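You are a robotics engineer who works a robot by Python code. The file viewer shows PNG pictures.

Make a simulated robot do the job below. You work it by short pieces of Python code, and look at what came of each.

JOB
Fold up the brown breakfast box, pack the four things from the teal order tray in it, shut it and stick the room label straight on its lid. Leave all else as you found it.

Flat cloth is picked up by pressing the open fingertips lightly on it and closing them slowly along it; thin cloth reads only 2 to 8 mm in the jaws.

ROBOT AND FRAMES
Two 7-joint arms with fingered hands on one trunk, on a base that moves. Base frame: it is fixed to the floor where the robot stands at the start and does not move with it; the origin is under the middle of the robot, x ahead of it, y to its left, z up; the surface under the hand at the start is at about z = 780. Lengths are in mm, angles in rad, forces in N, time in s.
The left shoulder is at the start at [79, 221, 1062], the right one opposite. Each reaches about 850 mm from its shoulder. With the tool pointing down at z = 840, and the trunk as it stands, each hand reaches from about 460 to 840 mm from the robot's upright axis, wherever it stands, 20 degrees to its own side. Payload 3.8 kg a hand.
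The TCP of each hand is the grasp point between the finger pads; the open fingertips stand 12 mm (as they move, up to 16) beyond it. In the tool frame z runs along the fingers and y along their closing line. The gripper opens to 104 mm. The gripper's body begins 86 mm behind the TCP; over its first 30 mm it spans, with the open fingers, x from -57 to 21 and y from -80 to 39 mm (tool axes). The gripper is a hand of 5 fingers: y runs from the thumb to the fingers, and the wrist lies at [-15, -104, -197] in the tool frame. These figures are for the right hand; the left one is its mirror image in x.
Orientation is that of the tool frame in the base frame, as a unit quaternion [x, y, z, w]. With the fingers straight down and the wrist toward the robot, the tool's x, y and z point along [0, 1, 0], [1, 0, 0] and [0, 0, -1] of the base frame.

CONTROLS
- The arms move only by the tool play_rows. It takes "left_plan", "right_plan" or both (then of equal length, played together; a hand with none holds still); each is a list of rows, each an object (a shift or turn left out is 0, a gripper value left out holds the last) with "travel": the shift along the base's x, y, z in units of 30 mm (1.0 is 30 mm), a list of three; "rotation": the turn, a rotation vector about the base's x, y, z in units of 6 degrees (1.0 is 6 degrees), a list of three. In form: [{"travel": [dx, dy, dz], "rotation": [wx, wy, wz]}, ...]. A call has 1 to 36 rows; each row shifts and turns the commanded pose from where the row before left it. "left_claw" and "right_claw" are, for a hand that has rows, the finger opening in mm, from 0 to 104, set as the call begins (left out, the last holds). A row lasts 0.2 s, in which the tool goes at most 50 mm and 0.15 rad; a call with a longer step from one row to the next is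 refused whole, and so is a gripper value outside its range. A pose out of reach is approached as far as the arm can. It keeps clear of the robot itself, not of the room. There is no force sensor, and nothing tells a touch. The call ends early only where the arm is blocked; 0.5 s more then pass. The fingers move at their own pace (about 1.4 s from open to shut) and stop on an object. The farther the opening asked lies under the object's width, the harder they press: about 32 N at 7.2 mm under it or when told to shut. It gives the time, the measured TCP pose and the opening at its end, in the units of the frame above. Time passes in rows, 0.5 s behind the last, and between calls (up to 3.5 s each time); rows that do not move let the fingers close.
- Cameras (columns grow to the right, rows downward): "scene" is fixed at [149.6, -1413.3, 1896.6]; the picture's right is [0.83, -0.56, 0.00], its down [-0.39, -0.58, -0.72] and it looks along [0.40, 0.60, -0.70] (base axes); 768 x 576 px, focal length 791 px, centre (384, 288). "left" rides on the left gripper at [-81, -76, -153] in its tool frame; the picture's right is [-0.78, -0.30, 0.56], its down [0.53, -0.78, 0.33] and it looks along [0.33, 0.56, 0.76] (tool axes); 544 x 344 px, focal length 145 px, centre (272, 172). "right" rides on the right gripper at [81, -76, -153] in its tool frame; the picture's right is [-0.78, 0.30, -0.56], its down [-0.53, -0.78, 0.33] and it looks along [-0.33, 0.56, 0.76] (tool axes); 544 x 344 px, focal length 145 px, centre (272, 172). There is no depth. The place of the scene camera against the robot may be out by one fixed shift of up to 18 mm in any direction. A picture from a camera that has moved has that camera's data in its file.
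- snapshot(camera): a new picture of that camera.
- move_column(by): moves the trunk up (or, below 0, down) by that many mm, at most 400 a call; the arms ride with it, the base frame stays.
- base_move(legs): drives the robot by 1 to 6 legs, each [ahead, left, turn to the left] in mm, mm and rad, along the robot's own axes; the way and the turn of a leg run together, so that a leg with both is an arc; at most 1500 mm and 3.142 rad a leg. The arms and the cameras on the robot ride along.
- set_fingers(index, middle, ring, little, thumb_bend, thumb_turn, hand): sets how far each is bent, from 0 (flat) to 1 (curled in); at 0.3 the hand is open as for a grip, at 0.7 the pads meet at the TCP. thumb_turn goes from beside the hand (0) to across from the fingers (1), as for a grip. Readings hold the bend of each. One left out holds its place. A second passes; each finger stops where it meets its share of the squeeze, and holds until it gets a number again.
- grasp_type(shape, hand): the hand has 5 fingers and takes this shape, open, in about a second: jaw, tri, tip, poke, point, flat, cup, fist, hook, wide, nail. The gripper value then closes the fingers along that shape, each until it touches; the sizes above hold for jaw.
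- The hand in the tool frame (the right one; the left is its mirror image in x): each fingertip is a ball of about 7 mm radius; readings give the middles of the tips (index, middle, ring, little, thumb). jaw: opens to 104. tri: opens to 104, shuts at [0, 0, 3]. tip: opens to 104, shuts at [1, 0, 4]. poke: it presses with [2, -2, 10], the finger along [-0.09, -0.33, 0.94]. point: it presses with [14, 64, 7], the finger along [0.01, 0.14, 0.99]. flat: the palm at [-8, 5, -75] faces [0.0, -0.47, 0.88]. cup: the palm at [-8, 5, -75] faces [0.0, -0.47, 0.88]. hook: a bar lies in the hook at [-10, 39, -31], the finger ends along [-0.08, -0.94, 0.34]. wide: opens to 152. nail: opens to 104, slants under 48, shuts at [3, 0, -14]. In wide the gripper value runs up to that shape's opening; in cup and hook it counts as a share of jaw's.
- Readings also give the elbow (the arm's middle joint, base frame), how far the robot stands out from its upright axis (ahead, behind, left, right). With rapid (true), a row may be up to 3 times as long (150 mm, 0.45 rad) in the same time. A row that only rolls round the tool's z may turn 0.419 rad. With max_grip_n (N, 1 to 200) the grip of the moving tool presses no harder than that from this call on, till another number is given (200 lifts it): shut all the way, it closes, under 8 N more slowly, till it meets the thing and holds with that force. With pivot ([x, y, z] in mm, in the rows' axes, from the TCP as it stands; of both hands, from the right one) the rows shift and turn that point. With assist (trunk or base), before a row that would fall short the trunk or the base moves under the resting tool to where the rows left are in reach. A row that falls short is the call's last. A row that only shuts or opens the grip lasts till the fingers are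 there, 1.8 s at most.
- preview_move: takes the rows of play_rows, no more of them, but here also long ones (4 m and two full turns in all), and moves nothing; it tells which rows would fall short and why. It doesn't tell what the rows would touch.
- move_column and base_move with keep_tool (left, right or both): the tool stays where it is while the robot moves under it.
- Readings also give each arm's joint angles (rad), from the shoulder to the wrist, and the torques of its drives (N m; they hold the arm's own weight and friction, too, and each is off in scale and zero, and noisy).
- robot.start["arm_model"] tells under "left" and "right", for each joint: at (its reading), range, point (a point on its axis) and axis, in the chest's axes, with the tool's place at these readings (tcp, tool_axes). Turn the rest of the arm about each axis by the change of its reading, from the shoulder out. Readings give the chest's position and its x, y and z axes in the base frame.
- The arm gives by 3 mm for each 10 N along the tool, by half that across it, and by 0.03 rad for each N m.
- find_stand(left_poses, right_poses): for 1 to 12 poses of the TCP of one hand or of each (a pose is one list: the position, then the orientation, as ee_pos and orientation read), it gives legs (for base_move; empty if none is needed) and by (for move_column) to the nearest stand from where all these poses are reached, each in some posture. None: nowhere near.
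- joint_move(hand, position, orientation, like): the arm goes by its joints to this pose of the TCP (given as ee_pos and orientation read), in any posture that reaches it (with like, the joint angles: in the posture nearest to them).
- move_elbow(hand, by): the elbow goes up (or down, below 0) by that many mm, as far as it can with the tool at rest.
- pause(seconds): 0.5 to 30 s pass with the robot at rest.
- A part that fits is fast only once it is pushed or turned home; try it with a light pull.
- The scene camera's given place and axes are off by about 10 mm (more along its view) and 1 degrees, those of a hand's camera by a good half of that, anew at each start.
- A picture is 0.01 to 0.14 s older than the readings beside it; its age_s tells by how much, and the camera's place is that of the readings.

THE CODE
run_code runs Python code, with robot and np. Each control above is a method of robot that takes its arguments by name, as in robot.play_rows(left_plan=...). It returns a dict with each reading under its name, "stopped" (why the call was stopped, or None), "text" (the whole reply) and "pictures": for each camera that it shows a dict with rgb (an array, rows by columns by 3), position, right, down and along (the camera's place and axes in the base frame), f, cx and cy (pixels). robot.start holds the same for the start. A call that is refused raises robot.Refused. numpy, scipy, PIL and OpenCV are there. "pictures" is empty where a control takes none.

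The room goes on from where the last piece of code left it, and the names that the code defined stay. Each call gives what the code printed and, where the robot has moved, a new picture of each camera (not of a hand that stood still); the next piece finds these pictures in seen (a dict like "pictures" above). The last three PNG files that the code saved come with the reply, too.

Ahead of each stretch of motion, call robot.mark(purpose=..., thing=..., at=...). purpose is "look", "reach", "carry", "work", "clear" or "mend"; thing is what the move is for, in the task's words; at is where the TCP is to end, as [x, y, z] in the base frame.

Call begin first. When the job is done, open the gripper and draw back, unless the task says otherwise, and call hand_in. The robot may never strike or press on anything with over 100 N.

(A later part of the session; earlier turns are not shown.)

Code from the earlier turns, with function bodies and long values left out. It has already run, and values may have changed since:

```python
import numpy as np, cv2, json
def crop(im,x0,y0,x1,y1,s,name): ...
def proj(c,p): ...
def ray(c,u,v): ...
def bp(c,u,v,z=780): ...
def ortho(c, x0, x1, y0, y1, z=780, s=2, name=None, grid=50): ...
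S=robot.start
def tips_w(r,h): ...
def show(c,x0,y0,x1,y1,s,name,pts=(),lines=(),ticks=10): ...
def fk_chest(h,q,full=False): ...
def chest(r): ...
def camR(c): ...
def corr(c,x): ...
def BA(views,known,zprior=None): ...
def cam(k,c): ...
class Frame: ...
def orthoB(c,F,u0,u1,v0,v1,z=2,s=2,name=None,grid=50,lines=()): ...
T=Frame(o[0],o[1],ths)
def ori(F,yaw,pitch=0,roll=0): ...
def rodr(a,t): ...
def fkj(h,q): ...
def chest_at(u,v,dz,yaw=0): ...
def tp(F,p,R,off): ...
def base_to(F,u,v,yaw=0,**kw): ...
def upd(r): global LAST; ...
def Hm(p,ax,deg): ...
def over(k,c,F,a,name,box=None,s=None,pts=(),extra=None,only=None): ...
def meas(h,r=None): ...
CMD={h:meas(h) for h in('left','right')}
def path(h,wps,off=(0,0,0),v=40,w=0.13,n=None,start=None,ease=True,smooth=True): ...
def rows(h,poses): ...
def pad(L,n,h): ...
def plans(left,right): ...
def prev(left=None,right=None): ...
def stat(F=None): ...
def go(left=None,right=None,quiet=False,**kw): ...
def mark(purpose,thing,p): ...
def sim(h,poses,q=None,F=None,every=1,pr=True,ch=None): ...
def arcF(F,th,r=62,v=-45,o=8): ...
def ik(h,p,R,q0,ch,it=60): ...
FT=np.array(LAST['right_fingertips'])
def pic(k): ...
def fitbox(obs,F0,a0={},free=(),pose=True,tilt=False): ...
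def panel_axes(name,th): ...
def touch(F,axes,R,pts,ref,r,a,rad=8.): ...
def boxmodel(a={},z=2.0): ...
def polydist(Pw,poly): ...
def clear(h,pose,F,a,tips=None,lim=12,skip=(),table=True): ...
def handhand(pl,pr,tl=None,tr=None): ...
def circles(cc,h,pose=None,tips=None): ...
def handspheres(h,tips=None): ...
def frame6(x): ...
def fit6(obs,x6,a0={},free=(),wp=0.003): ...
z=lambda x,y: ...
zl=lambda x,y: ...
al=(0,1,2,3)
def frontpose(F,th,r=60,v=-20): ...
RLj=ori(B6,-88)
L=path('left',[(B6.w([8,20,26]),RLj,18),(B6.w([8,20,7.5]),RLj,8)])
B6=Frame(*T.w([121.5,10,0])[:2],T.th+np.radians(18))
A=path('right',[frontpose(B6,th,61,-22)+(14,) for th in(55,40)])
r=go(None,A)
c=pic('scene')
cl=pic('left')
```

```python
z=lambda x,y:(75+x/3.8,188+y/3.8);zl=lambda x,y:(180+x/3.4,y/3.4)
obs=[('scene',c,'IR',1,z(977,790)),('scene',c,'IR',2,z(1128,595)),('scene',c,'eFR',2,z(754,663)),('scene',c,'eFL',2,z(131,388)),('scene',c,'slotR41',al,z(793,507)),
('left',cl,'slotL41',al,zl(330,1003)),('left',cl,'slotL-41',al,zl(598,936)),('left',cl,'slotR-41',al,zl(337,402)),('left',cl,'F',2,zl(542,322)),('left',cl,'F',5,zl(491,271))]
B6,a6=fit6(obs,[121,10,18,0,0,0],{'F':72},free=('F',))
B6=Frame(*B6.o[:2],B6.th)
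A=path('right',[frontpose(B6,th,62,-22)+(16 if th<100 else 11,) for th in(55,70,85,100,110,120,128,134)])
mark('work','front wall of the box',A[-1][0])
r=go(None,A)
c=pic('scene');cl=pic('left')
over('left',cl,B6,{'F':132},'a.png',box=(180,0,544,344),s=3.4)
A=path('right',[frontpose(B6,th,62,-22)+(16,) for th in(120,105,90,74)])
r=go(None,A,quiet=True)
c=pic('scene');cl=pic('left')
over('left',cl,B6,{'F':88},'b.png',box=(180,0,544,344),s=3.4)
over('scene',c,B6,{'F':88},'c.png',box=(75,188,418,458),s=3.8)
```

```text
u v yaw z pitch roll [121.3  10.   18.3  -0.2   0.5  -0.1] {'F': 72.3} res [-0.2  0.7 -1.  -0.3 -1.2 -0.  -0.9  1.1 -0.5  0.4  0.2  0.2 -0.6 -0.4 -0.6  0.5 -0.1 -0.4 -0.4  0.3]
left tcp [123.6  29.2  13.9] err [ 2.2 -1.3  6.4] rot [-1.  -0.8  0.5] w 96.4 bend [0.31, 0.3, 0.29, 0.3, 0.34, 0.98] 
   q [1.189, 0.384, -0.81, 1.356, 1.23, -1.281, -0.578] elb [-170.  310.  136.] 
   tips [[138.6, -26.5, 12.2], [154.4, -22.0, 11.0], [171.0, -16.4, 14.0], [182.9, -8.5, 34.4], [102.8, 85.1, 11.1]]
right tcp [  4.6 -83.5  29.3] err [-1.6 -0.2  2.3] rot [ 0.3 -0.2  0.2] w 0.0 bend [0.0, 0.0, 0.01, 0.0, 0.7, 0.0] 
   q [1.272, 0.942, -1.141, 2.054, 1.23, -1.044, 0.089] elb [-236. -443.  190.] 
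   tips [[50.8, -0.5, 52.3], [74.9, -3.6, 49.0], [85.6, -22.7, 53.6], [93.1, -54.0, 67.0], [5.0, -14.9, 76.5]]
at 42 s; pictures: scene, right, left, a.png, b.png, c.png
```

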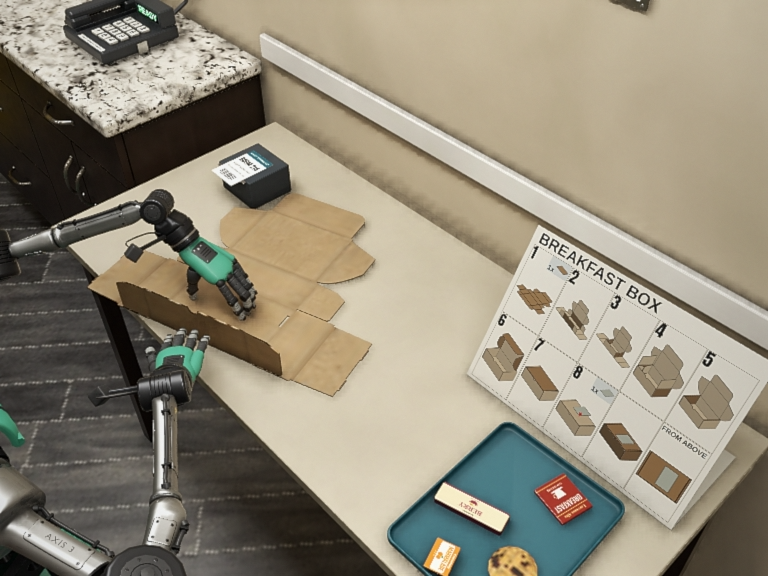

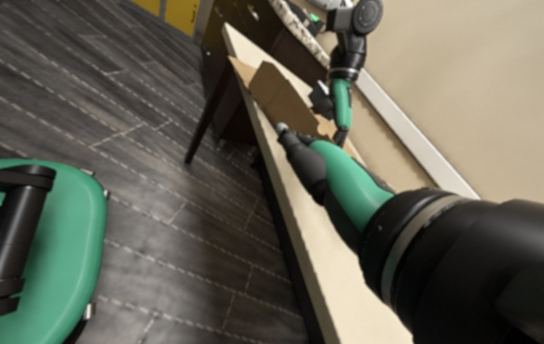

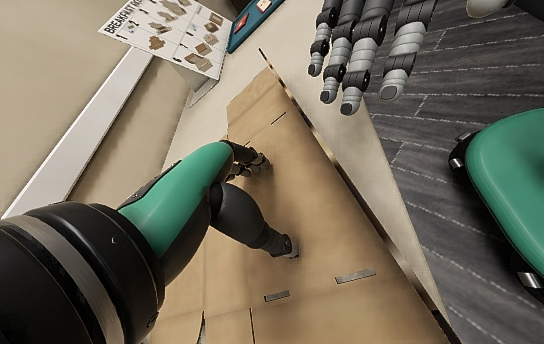

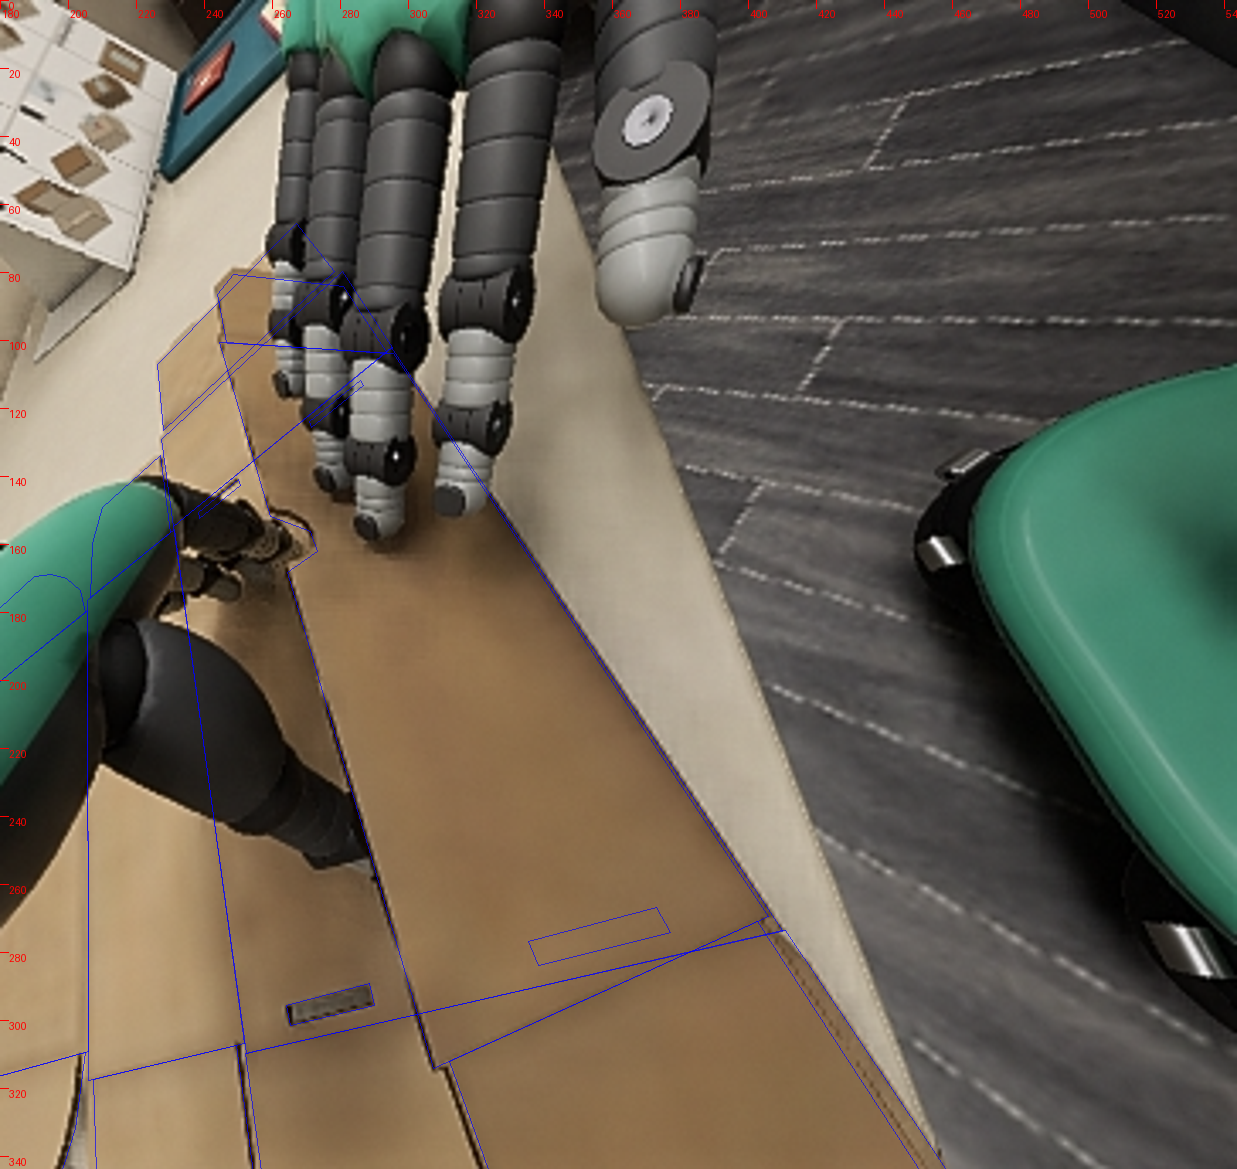

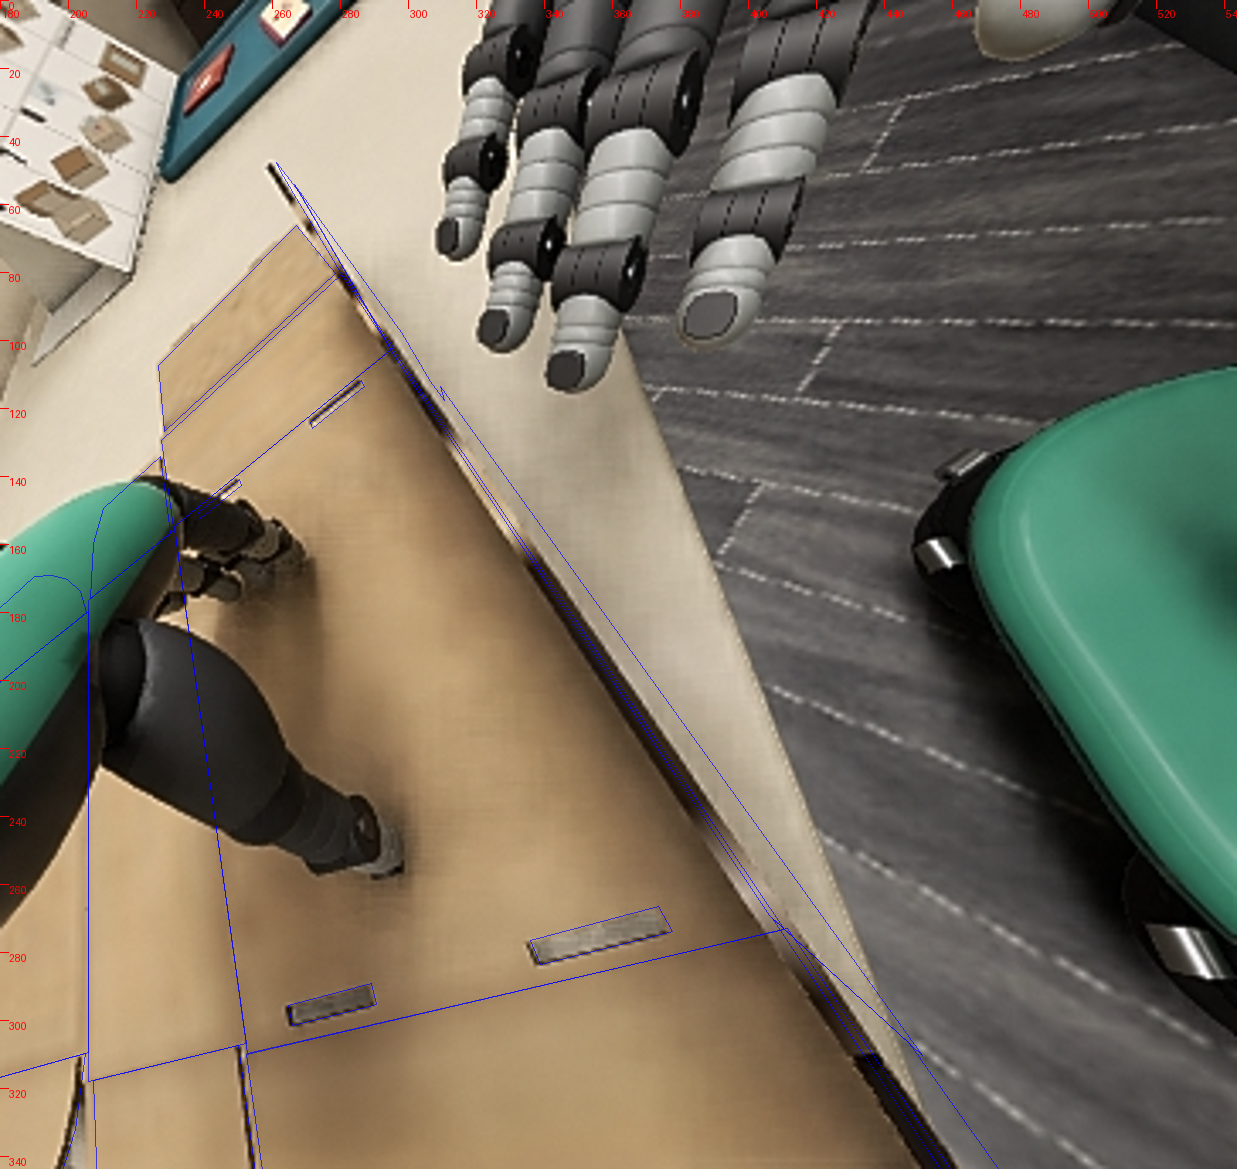

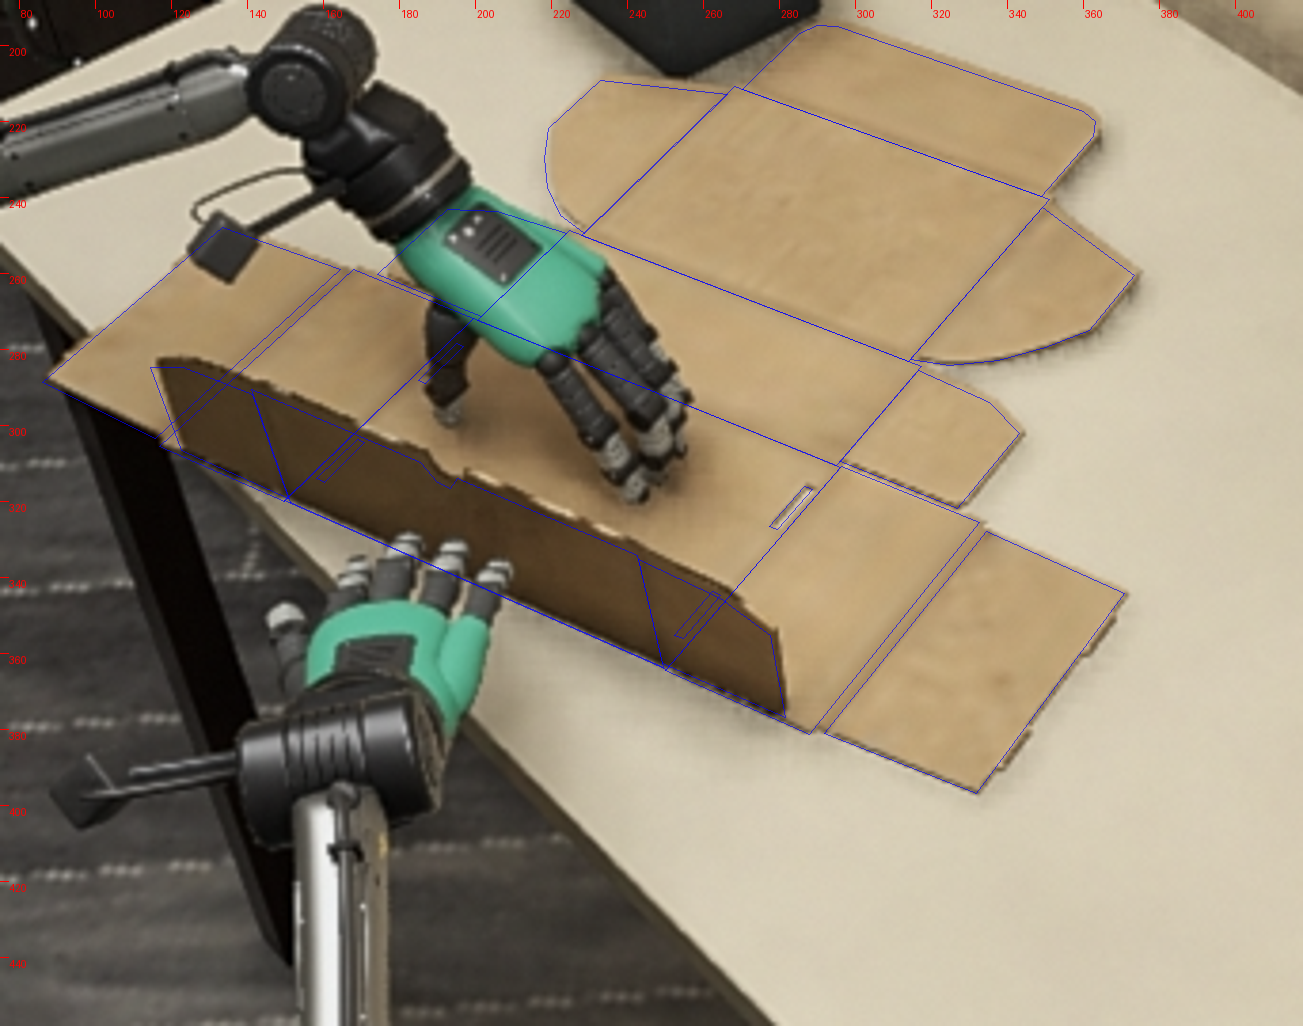

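```python
def touchS(h,F,axes,R,tips,ref,r,a,lim=(-116,116),gap=0.8,only=None):
    hh,d,n,ax=axes;nm,C,rr=handspheres(h,tips);M=F.R.T@R;Q=C@M.T;q=M@np.asarray(ref)
    t=hh+d*(r-q@d)+ax*(a-q@ax);A_=(t+Q)@ax;ok=(A_>lim[0])&(A_<lim[1])
    if only: ok&=np.array([x.startswith(only) for x in nm])
    t=t+n*(-gap-((Q@n+rr)[ok]).max())
    return F.w(t),R
B7=Frame(*T.w([55,0,0])[:2],T.th)
def backpose(F,th):
    R=ori(F,np.interp(th,[20,90],[86,98]),np.interp(th,[20,60,131],[25,22,15]))
    return touchS('right',F,panel_axes('B',th),R,FT,FT[4],np.interp(th,[20,60],[35,64]),np.interp(th,[20,60],[-118,-80]))
for th in(22,30,45,60,75,90,110,131):
    p,R=backpose(B7,th);print(th,B7.l(p+FT@R.T).round().tolist(),'|',clear('right',(p,R),B7,{'B':th,'F':90},FT,lim=4))
sim('right',[backpose(B7,th) for th in(22,22,30,45,60,75,90,110,131)])
JT=np.array(S['left_fingertips'])
for U in(10,-5,-20):
    R=ori(B7,0,-4);p=B7.w([U,-25,11])-R@JT[1]
    print(U,[clear('left',(p,R),B7,{'B':th,'F':90,'lid':4},JT,lim=5,skip=('floor',),table=False) for th in(90,110,120,131)])
```

```text
22 [[143.0, -73.0, 4.0], [166.0, -63.0, 7.0], [188.0, -74.0, 8.0], [206.0, -101.0, 7.0], [112.0, -116.0, 11.0]] | idx/eBR:-10 palm/eBR:-9 th/eBR:-8 thT/eBR:-5 thT/B:-5 idxT/table:-3 th/table:-2 idx/B:-1
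30 [[148.0, -65.0, 7.0], [171.0, -54.0, 9.0], [193.0, -64.0, 11.0], [212.0, -91.0, 9.0], [118.0, -108.0, 15.0]] | palm/eBR:-9 idxT/table:-0 thT/B:0 th/eBR:0 idx/eBR:0 th/table:2 midT/table:2 litT/table:2
45 [[149.0, -50.0, 24.0], [171.0, -37.0, 26.0], [194.0, -47.0, 28.0], [214.0, -73.0, 27.0], [121.0, -94.0, 32.0]] | thT/B:0 th/B:2 palm/dR:3
60 [[143.0, -35.0, 42.0], [164.0, -21.0, 45.0], [187.0, -29.0, 47.0], [209.0, -54.0, 46.0], [117.0, -80.0, 52.0]] | thT/B:0 th/B:3
75 [[126.0, -34.0, 50.0], [147.0, -19.0, 52.0], [170.0, -26.0, 54.0], [193.0, -51.0, 54.0], [102.0, -80.0, 61.0]] | thT/B:0
90 [[108.0, -33.0, 53.0], [128.0, -18.0, 55.0], [152.0, -24.0, 57.0], [175.0, -47.0, 58.0], [86.0, -80.0, 65.0]] | thT/B:0
110 [[86.0, -33.0, 51.0], [105.0, -18.0, 52.0], [129.0, -24.0, 55.0], [153.0, -47.0, 56.0], [63.0, -80.0, 64.0]] | thT/B:0
131 [[64.0, -34.0, 40.0], [84.0, -18.0, 41.0], [108.0, -24.0, 44.0], [131.0, -47.0, 47.0], [42.0, -80.0, 55.0]] | thT/B:0
1 38.8 [ 1.39  0.32 -1.    0.36  2.14 -1.41 -1.75] mg 0.32 j 4 elb [-143. -291.  181.] wr [ 173. -320.   91.]
2 39.0 [ 1.39  0.32 -1.    0.36  2.13 -1.41 -1.75] mg 0.32 j 4 elb [-143. -291.  182.] wr [ 173. -320.   92.]
3 46.6 [ 1.41  0.3  -1.    0.36  2.11 -1.42 -1.75] mg 0.32 j 4 elb [-141. -286.  185.] wr [ 176. -310.   98.]
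4 49.8 [ 1.45  0.28 -1.02  0.36  2.09 -1.44 -1.72] mg 0.32 j 4 elb [-136. -279.  194.] wr [ 185. -294.  119.]
5 46.9 [ 1.49  0.25 -1.03  0.36  2.07 -1.47 -1.69] mg 0.32 j 4 elb [-131. -271.  204.] wr [ 192. -277.  141.]
6 37.7 [ 1.51  0.25 -1.04  0.36  2.05 -1.51 -1.7 ] mg 0.32 j 4 elb [-129. -269.  210.] wr [ 195. -274.  153.]
7 27.5 [ 1.52  0.24 -1.05  0.36  2.03 -1.55 -1.71] mg 0.32 j 4 elb [-128. -268.  214.] wr [ 197. -269.  161.]
8 0.7 [ 1.57  0.16 -1.06  0.19  2.   -1.58 -1.77] mg 0.16 j 4 elb [-123. -245.  226.] wr [ 199. -268.  161.]
9 0.0 [ 1.42  0.4  -1.05  0.71  1.98 -1.47 -1.56] mg 0.54 j 6 elb [-147. -314.  190.] wr [ 178. -265.  159.]
10 ['th/F:-10', 'th/F:-10', 'th/F:-10', 'wrist/tuck:-36 flange/tuck:-21 palm/lid:-13 flange/lid:-12 th/F:-10 mid/lid:-8 ring/lid:-5 idx/lid:-4']
-5 ['', '', '', 'wrist/tuck:-21 flange/tuck:-10 palm/lid:-2 mid/lid:2 flange/lid:2']
-20 ['', '', '', 'wrist/tuck:-8 flange/tuck:0']
at 42 s; pictures: none, as the robot has not moved
```

```python
for U in(10,0):
  for pt in(8,15):
    R=ori(B7,0,pt);p=B7.w([U,-25,11])-R@JT[1]
    print(U,pt,[clear('left',(p,R),B7,{'B':th,'F':90,'lid':4},JT,lim=6,skip=('floor',),table=False) for th in(90,120,131)])
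ch=chest_at(-465,0,0,14)
sim('right',[backpose(B7,th) for th in(22,22,22,45,75,110,131)],ch=ch)
Lp=[(B6.w([-77,-20,120]),ori(B6,0)),(B6.w([-77,-20,55]),ori(B6,0)),(B7.w([-60,-20,165]),ori(B7,0,5,-5)),(B7.w([-77,-20,55]),ori(B7,0)),(B7.w([5,-25,11])-ori(B7,0,10)@JT[1],ori(B7,0,10))]
print('left');sim('left',Lp[:1]*2+Lp,ch=ch)
```

```text
10 8 ['th/F:1', 'th/F:1', 'th/F:1 mid/lid:3']
10 15 ['palm/F:-1', 'palm/F:-1', 'palm/F:-1']
0 8 ['', '', '']
0 15 ['palm/F:-5 lit/F:1', 'palm/F:-5 lit/F:1', 'palm/F:-5 lit/F:1']
1 0.0 [ 1.16  0.82 -0.95  0.8   2.3  -1.3  -1.68] mg 0.56 j 5 elb [-110. -343.  163.] wr [ 208. -328.   80.]
2 0.0 [ 1.15  0.82 -0.93  0.8   2.29 -1.3  -1.67] mg 0.58 j 5 elb [-111. -343.  162.] wr [ 208. -328.   80.]
3 0.0 [ 1.15  0.81 -0.92  0.8   2.27 -1.3  -1.67] mg 0.59 j 5 elb [-111. -342.  161.] wr [ 208. -328.   80.]
4 0.0 [ 1.26  0.73 -0.94  0.72  2.2  -1.38 -1.65] mg 0.63 j 6 elb [ -91. -318.  172.] wr [ 231. -301.  107.]
5 0.0 [ 1.29  0.78 -0.96  0.87  2.16 -1.41 -1.56] mg 0.6 j 6 elb [ -93. -329.  182.] wr [ 230. -277.  145.]
6 0.0 [ 1.22  0.91 -0.96  1.15  2.14 -1.35 -1.46] mg 0.65 j 6 elb [-114. -364.  184.] wr [ 200. -268.  161.]
7 0.0 [ 1.17  0.99 -0.96  1.29  2.12 -1.3  -1.42] mg 0.71 j 6 elb [-129. -382.  185.] wr [ 178. -265.  159.]
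left
1 0.0 [ 1.34 -0.21 -1.06  1.54  0.29 -1.97  1.21] mg 0.04 j 6 elb [-173.  213.  165.] wr [-49. -52. 317.]
2 0.0 [ 1.36 -0.19 -1.07  1.54  0.32 -1.96  1.23] mg 0.05 j 6 elb [-171.  216.  170.] wr [-49. -52. 317.]
3 0.0 [ 1.38 -0.18 -1.09  1.54  0.36 -1.95  1.25] mg 0.05 j 6 elb [-169.  220.  175.] wr [-49. -52. 317.]
4 0.0 [ 1.29 -0.13 -1.2   1.55  0.32 -1.85  1.31] mg 0.16 j 6 elb [-181.  232.  148.] wr [-49. -52. 252.]
5 0.0 [ 1.37  0.03 -1.05  1.98  0.52 -1.9   1.15] mg 0.1 j 6 elb [-176.  282.  169.] wr [-126.   12.  350.]
6 0.0 [ 1.25  0.09 -1.25  1.96  0.44 -1.82  1.2 ] mg 0.19 j 6 elb [-197.  294.  132.] wr [-126.   -5.  252.]
7 0.0 [ 1.21  0.11 -1.42  1.9   0.2  -1.63  1.3 ] mg 0.38 j 6 elb [-206.  295.  118.] wr [-136.  -20.  181.]
at 42 s; pictures: none, as the robot has not moved
```

```python
RP=ori(B6,0,7)
L=path('left',[(B6.w([4,20,70]),ori(B6,-84,0)),(B6.w([-25,12,118]),ori(B6,-55,3)),(B6.w([-77,-5,112]),RP)],v=32,w=0.14)
Rr=path('right',[(T.w([-15,-120,105]),ori(T,58,12)),(T.w([30,-250,135]),ori(T,70,15)),(T.w([90,-340,120]),ori(T,80,22))],off=FT[1],n=len(L))
print(len(L),len(Rr))
for i in range(0,len(L),2): print(i,clear('left',L[i],B6,{'F':90},JT,lim=8),'|',clear('right',Rr[min(i,len(Rr)-1)],B6,{'F':90},FT,lim=8),'|',handhand(L[i],Rr[min(i,len(Rr)-1)],JT,FT))
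r=robot.preview_move(**plans(L,Rr));print(r['text'][:500])
if 'every row is in reach' in r['text']:
    mark('reach','front wall of the box',B6.w([-77,-5,52]))
    r=go(L,Rr)
    r=base_to(T,-465,0,14,keep_tool='both');print(r['robot x, y, heading'],T.l(list(r['robot x, y, heading'][:2])+[780]));stat()
```

```text
14 14
0  |  | idx/ringT:98
2  |  | idx/ringT:138
4  |  | idx/midT:173
6  |  | idx/midT:195
8  |  | cam/idxT:205
10  |  | cam/idxT:219
12  |  | cam/idxT:240
every row is in reach
left fingertips at the last pose, as now bent (base frame): [[468.0, -381.0, 896.0], [462.0, -366.0, 896.0], [454.0, -350.0, 899.0], [443.0, -340.0, 918.0], [363.0, -429.0, 884.0]]
right fingertips at the last pose, as now bent (base frame): [[480.0, -726.0, 899.0], [503.0, -715.0, 900.0], [525.0, -724.0, 902.0], [547.0, -750.0, 906.0], [451.0, -770.0, 908.0]]
left tcp [ 49.9 -17.  112.1] err [0.1 2.  0.1] rot [-0.1  0.1  0.2] w 101.3 bend [0.31, 0.3, 0.29, 0.3, 0.3, 0.97] 
   q [1.356, 0.197, -1.101, 1.834, 0.337, -2.014, 1.375] elb [-142.  251.  163.] 
   tips [[106.0, -4.0, 116.2], [102.2, 12.0, 114.9], [96.9, 28.7, 117.9], [87.5, 40.4, 137.7], [-5.8, -36.0, 103.0]]
right tcp [  63.7 -427.3   63. ] err [0.2 0.6 0.3] rot [-0.  -0.1 -0. ] w 0.0 bend [0.01, 0.0, 0.0, 0.0, 0.7, 0.0] 
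   q [1.4, 1.068, -1.07, 0.782, 2.363, -1.674, -1.691] elb [-252. -465.  230.] 
   tips [[65.6, -347.4, 118.0], [90.1, -339.4, 120.4], [110.1, -352.7, 122.2], [127.5, -381.6, 126.0], [30.8, -386.2, 127.5]]
[-96.8, -461.6, 0.398] [-463.751    3.       0.   ]
left tcp [ 49.5 -20.  112.9] err [-0.3 -1.1  0.9] rot [ 0.1 -0.1 -0.1] w 101.3 bend [0.31, 0.3, 0.29, 0.3, 0.3, 0.97] 
   q [1.395, -0.08, -1.201, 1.679, 0.328, -1.929, 1.337] elb [-170.  247.  175.] 
   tips [[105.7, -7.3, 117.2], [101.9, 8.7, 116.0], [96.7, 25.4, 119.0], [87.2, 37.1, 138.8], [-6.2, -38.8, 103.6]]
right tcp [  63.2 -429.9   64. ] err [-0.3 -2.   1.3] rot [-0.2 -0.1 -0.3] w 0.0 bend [0.01, 0.0, 0.0, 0.0, 0.7, 0.0] 
   q [1.019, 1.623, -1.077, 1.093, 2.761, -1.543, -1.85] elb [-250. -480.  283.] 
   tips [[65.5, -349.7, 118.7], [90.1, -341.9, 121.0], [110.0, -355.2, 122.8], [127.2, -384.2, 126.7], [30.5, -388.4, 128.4]]
at 50 s; pictures: scene, right, left
```

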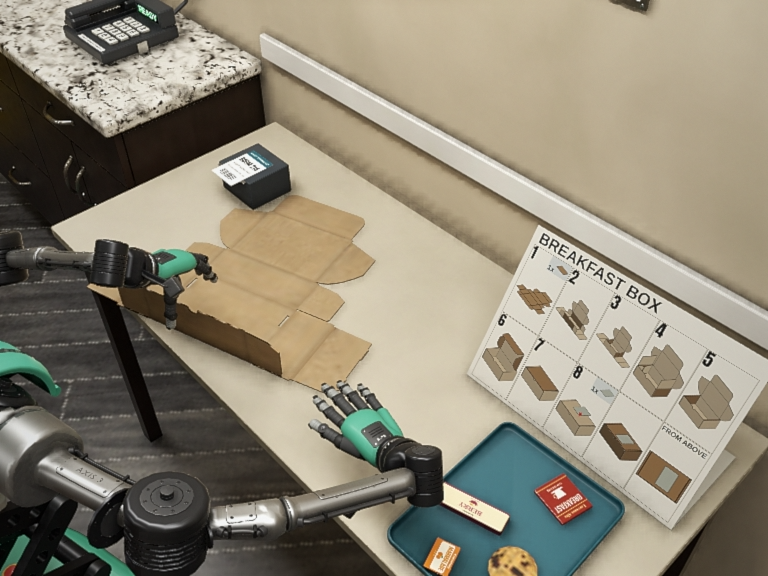

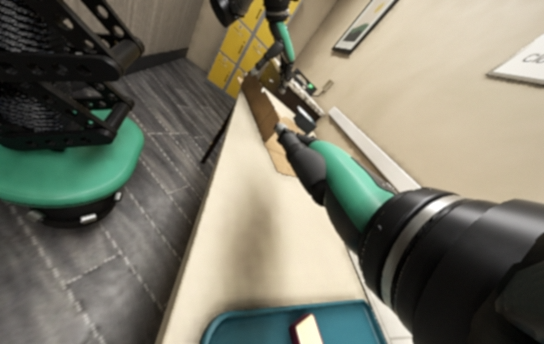

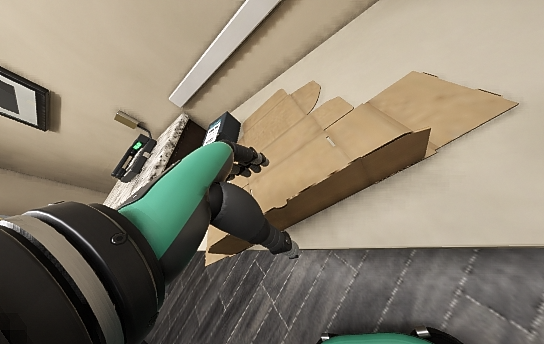

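```python
RP=ori(B6,0,4)
L=path('left',[(B6.w([-77,-5,50]),RP)],v=18)
mark('reach','front wall of the box',L[-1][0])
go(L,left_claw=30,max_grip_n=22,quiet=True)
r=go([CMD['left']],left_claw=0)
print(r['left_fingertips'])
over('scene',pic('scene'),B6,{'F':90},'a.png',box=(75,188,418,458),s=3.8)
```

```text
left tcp [ 50.  -19.4  50.2] err [ 0.2 -0.4  0.2] rot [-0.2 -0.1 -0.3] w 0.0 bend [0.7, 0.71, 0.71, 0.71, 0.68, 1.0] 
   q [1.391, -0.021, -1.333, 1.651, 0.41, -1.806, 1.452] elb [-172.  264.  168.] 
   tips [[55.2, -25.6, 46.9], [51.4, -7.4, 47.6], [45.1, 9.0, 49.9], [39.8, 22.0, 61.4], [40.7, -21.7, 46.8]]
right tcp [  63.3 -430.1   63.7] err [-0.1 -2.2  1. ] rot [-0.2 -0.1 -0.3] w 0.0 bend [0.0, 0.0, 0.0, 0.0, 0.7, 0.0] 
   q [1.019, 1.623, -1.075, 1.094, 2.761, -1.545, -1.848] elb [-252. -478.  284.] 
   tips [[65.6, -350.0, 119.0], [90.2, -342.1, 120.7], [110.2, -355.4, 122.5], [127.4, -384.4, 126.4], [30.7, -388.6, 128.1]]
[[-7.5, 2.8, 3.5], [11.0, 4.8, 2.9], [28.5, 4.1, 0.5], [42.5, 3.9, -11.1], [0.7, -9.8, 2.7]]
at 53 s; pictures: scene, left, a.png
```

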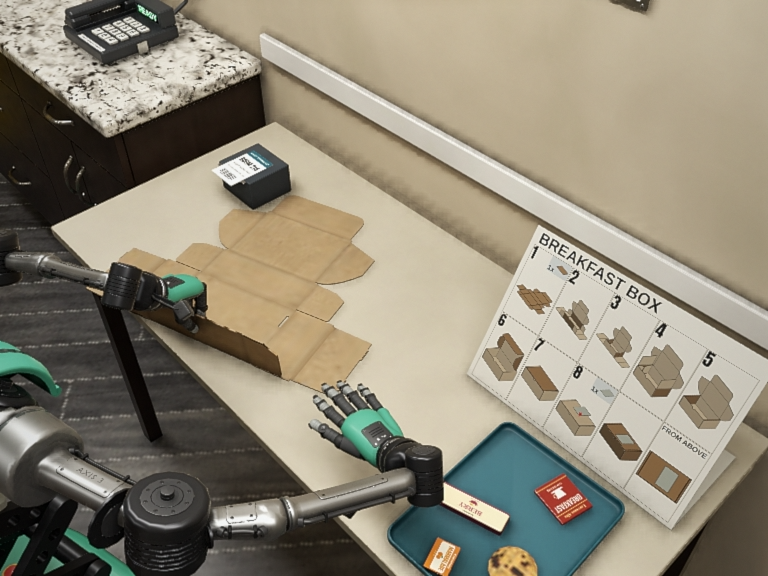

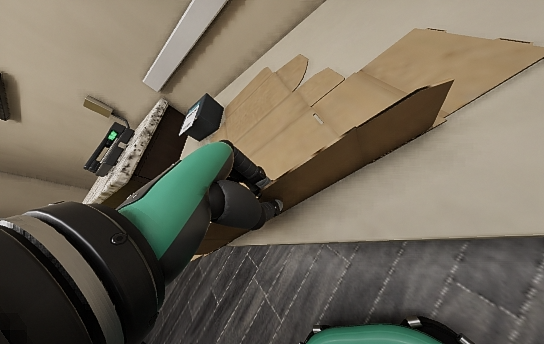

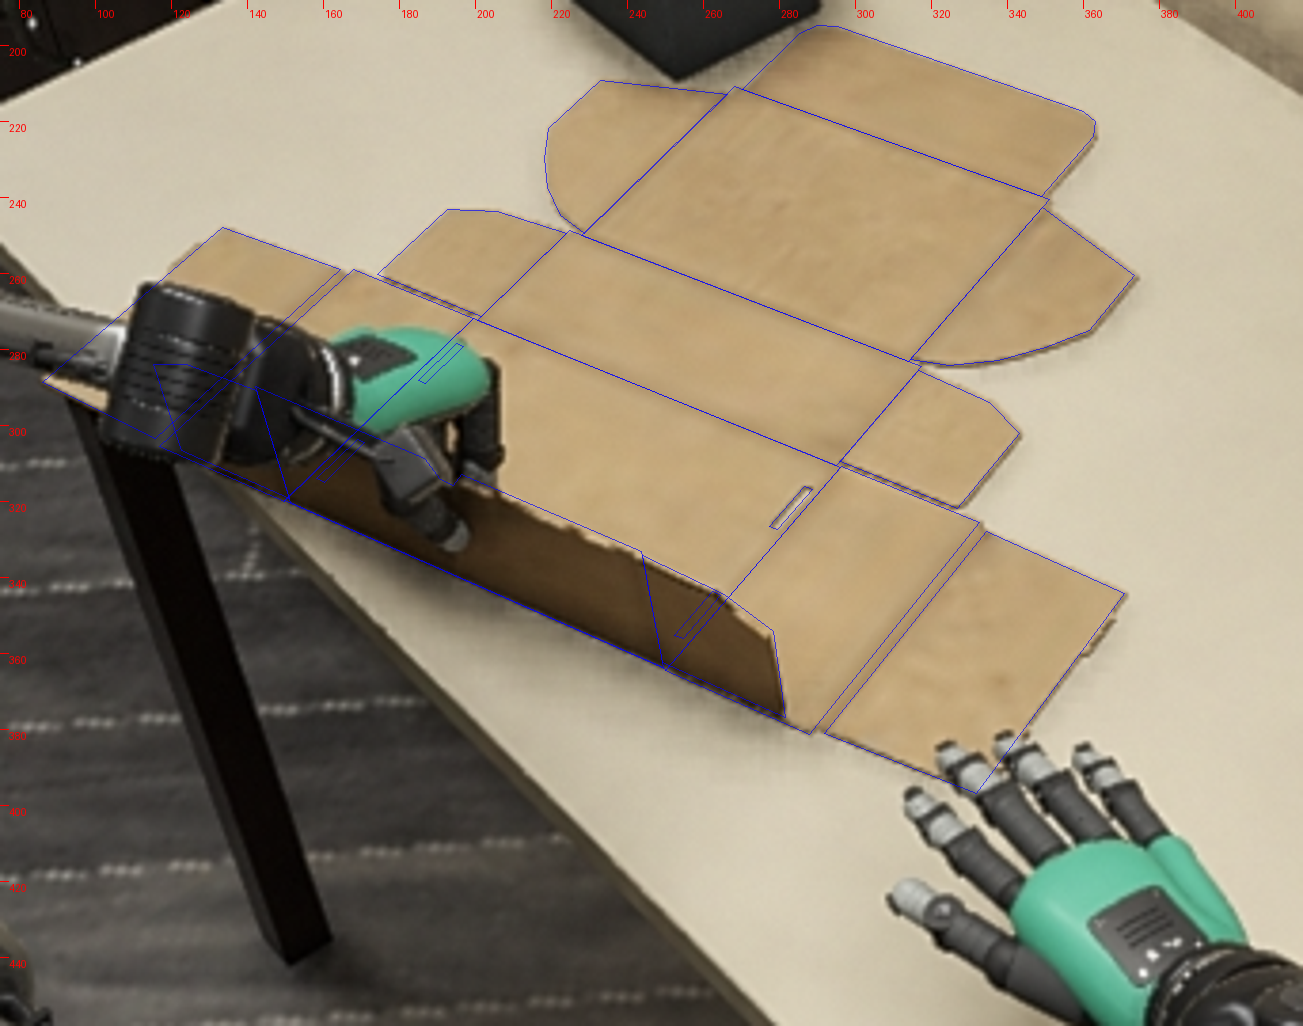

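```python
L=path('left',[(T.w([22,-15,68]),ori(T,13,4)),(T.w([-14,-5,100]),ori(T,-1,4,-1)),(T.w([2,-5,152]),ori(T,-1,2,-4))],v=14,w=0.05)
Rr=path('right',[(T.w([195,-325,95]),ori(T,86,25))],off=FT[1],n=len(L))
r=robot.preview_move(**plans(L,Rr));print(len(L),r['text'][:400])
if 'every row is in reach' in r['text']:
    mark('carry','brown breakfast box',L[-1][0])
    r=go(L,Rr)
    c=pic('scene');cl=pic('left');cr=pic('right')
    Bx=frame6([66,0,0,80,17,-4]);ax_={'F':85,'B':7,'lid':5}
    over('scene',c,Bx,ax_,'a.png',box=(50,188,393,458),s=3.8)
    over('right',cr,Bx,ax_,'b.png',box=(180,20,400,240),s=5)
```

```text
13 right hand would fall short: row 9, 10, 11, 12, 13 (row 9: the arm is stretched; short by 6.0 mm and 0.0 rad; the last pose is in reach with the trunk moved by -100.0 mm; with assist the robot looks for a place from which the rows are in reach)
left fingertips at the last pose, as now bent (base frame): [[369.0, -404.0, 930.0], [366.0, -386.0, 929.0], [364.0, -370.0, 931.0], [361.0, -354.0, 941.0]
at 53 s; pictures: scene
```

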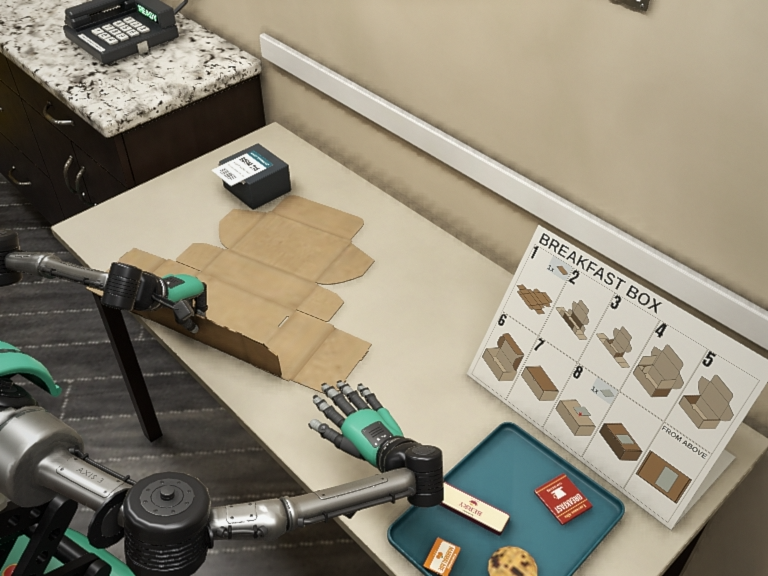

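```python
r=robot.preview_move(**plans(L,None));print(len(L),r['text'][:200])
if 'every row is in reach' in r['text']:
    mark('carry','brown breakfast box',L[-1][0])
    r=go(L)
    c=pic('scene');cl=pic('left');cr=pic('right')
    Bx=frame6([66,0,0,80,17,-4]);ax_={'F':85,'B':7,'lid':5}
    over('scene',c,Bx,ax_,'a.png',box=(50,188,393,458),s=3.8)
    over('left',cl,Bx,ax_,'b.png',box=(180,0,544,344),s=3.4)
```

```text
13 every row is in reach
left fingertips at the last pose, as now bent (base frame): [[369.0, -404.0, 930.0], [366.0, -386.0, 929.0], [364.0, -370.0, 931.0], [361.0, -354.0, 941.0], [356.0, -400.0, 930.0
left tcp [  3.3  -6.8 152.7] err [ 1.3 -1.8  0.7] rot [ 0.2 -0.1 -0.3] w 0.0 bend [0.69, 0.71, 0.72, 0.72, 0.68, 1.0] 
   q [1.639, 0.199, -1.246, 1.951, 0.834, -1.703, 1.312] elb [-169.  331.  239.] 
   tips [[7.3, -14.8, 148.2], [6.8, 4.2, 148.6], [6.2, 19.9, 152.4], [4.4, 36.0, 163.5], [-4.8, -7.4, 150.6]]
right tcp [  63.3 -430.2   63.9] err [-0.1 -2.3  1.2] rot [-0.2 -0.1 -0.3] w 0.0 bend [0.01, 0.0, 0.0, 0.0, 0.7, 0.0] 
   q [1.019, 1.623, -1.075, 1.094, 2.761, -1.543, -1.848] elb [-252. -478.  284.] 
   tips [[65.6, -350.1, 119.2], [90.2, -342.2, 120.9], [110.2, -355.5, 122.7], [127.4, -384.5, 126.6], [30.7, -388.7, 128.3]]
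at 56 s; pictures: scene, left, a.png, b.png
```

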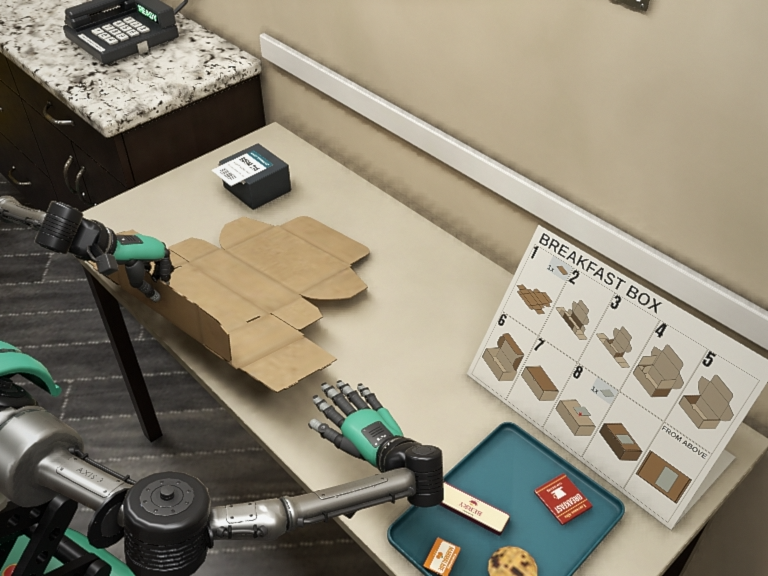

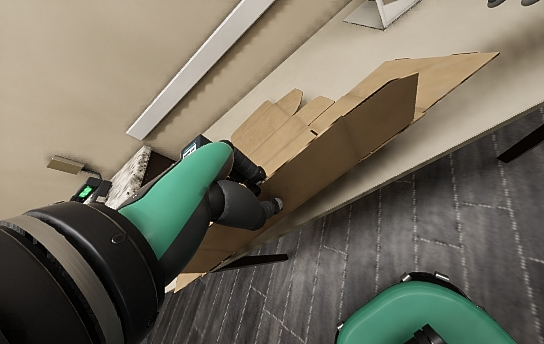

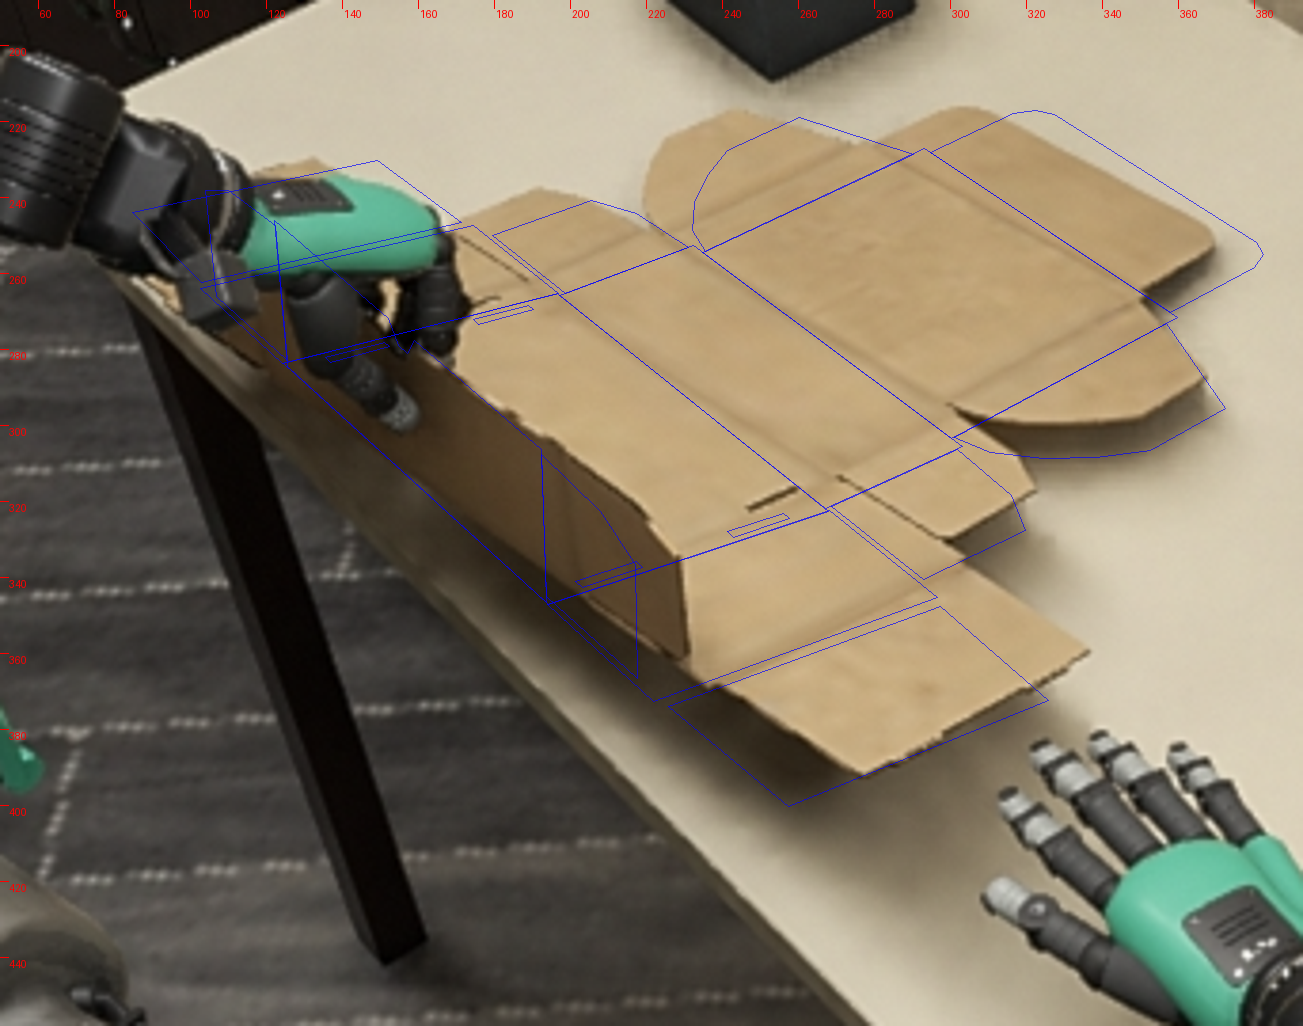

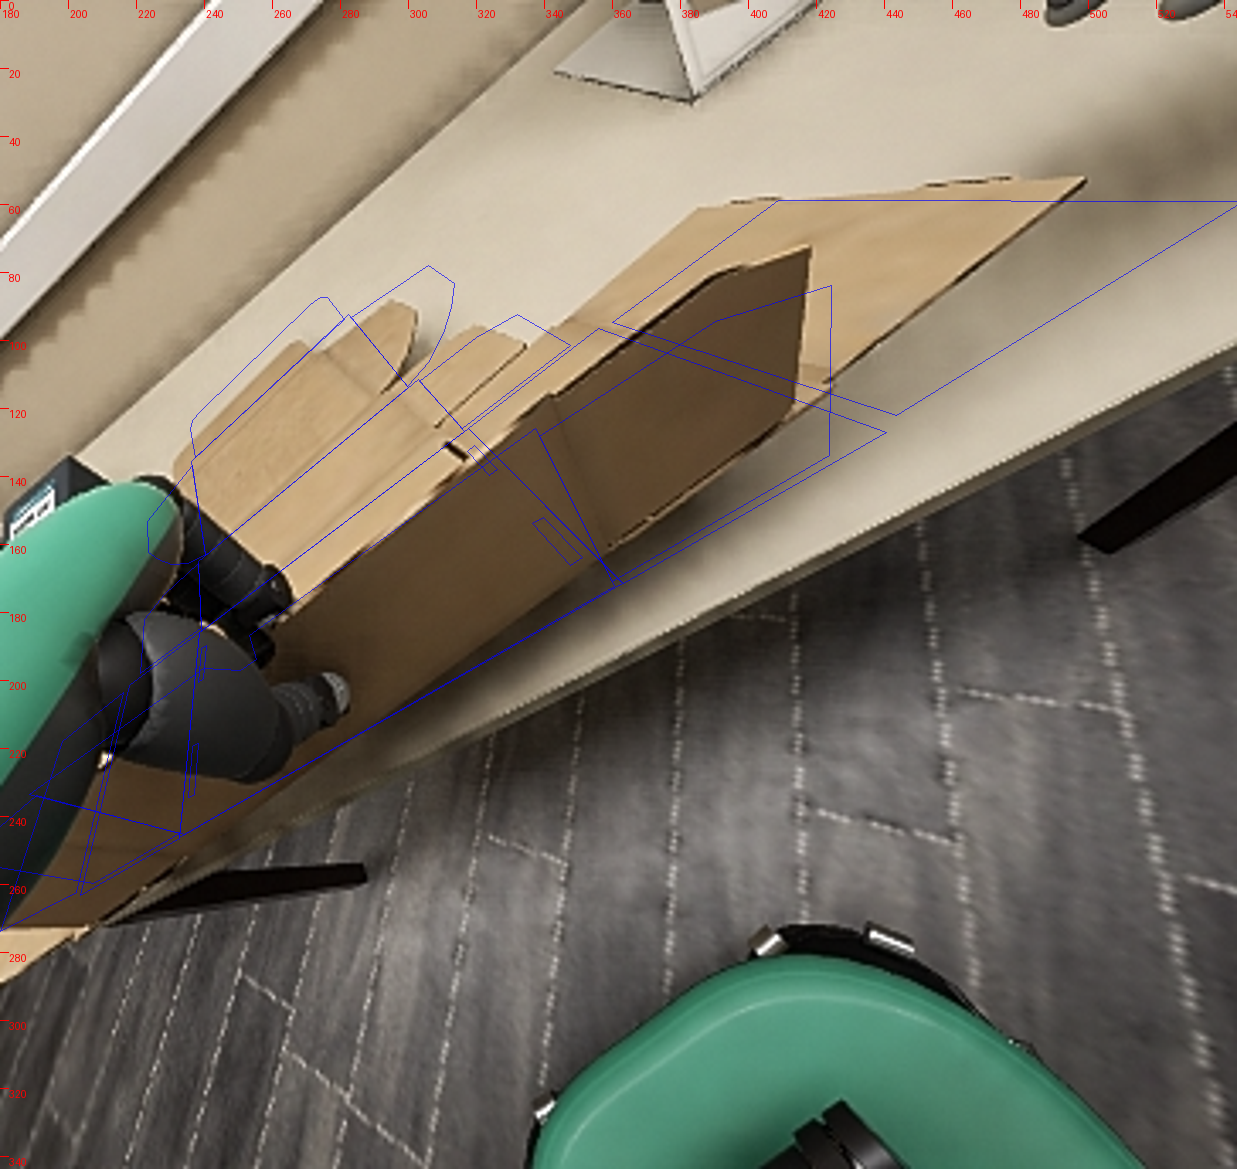

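```python
z=lambda x,y:(50+x/3.8,188+y/3.8)
obs=[('scene',c,'IR',1,z(865,777)),('scene',c,'IR',2,z(1091,653)),('scene',c,'eFR',2,z(682,555)),('scene',c,'slotR41',al,z(773,498)),('scene',c,'eBR',2,z(1037,490)),('scene',c,'dR',5,z(1207,376)),('scene',c,'dR',4,z(1143,414)),
('scene',c,'dL',5,z(735,108)),('scene',c,'eBL',2,z(538,187)),('scene',c,'IL',2,z(313,157)),('scene',c,'tuck',7,z(1141,289)),('scene',c,'tuck',5,z(1213,237)),
('left',cl,'IR',1,zl(1087,178)),('left',cl,'IR',2,zl(697,208)),('left',cl,'eFR',2,zl(811,246)),('left',cl,'F',6,zl(549,395)),('left',cl,'dR',5,zl(388,299)),('left',cl,'eBR',2,zl(478,324)),('left',cl,'slotR41',al,zl(456,450))]
B8,a8=fit6(obs,[66,0,5,80,17,-4],ax_,free=('F','B','lid','tuck','OR','OL'))
over('scene',c,B8,a8,'a.png',box=(50,188,393,458),s=3.8)
for k,v in boxmodel(a8).items():
    if k in('floor','B','eBR','dR','tuck','IR','OR'): print(k,T.l(B8.w(v[:-1])).round().tolist())
```

```text
u v yaw z pitch roll [68.   2.1  6.5 85.  16.2 -1.9] {'F': 79.2, 'B': 3.8, 'lid': 2.2, 'tuck': -1.2, 'OR': -0.1, 'OL': -0.4} res [-0.2  0.1 -0.2 -0.4 -1.2  0.6  0.3  0.2 -0.4 -0.   0.1 -0.3 -0.1  0.1 -0.1  0.2  0.2  0.   0.  -0.  -1.  -0.2  1.   0.1 -0.2  0.   0.5 -0.1 -1.2 -0.3  1.
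 -0.6  1.  -0.2 -0.7  0.1  0.1  0.2]
floor [[-18.0, 112.0, 104.0], [129.0, 127.0, 62.0], [156.0, -107.0, 69.0], [8.0, -123.0, 112.0]]
B [[129.0, 125.0, 62.0], [210.0, 133.0, 44.0], [236.0, -96.0, 52.0], [155.0, -105.0, 69.0]]
tuck [[358.0, 135.0, 18.0], [416.0, 142.0, 6.0], [429.0, 137.0, 4.0], [435.0, 127.0, 3.0], [454.0, -42.0, 9.0], [451.0, -53.0, 11.0], [440.0, -60.0, 13.0], [381.0, -66.0, 25.0]]
eBR [[159.0, -104.0, 69.0], [167.0, -175.0, 71.0], [226.0, -169.0, 58.0], [235.0, -142.0, 54.0], [233.0, -96.0, 52.0]]
dR [[237.0, -87.0, 51.0], [245.0, -108.0, 51.0], [263.0, -127.0, 49.0], [285.0, -142.0, 46.0], [309.0, -153.0, 42.0], [358.0, -148.0, 33.0], [374.0, -73.0, 26.0]]
OR [[8.0, -123.0, 113.0], [17.0, -205.0, 115.0], [165.0, -190.0, 72.0], [156.0, -107.0, 69.0]]
IR [[21.0, -211.0, 114.0], [34.0, -291.0, 116.0], [169.0, -277.0, 77.0], [163.0, -196.0, 73.0]]
at 56 s; pictures: a.png
```

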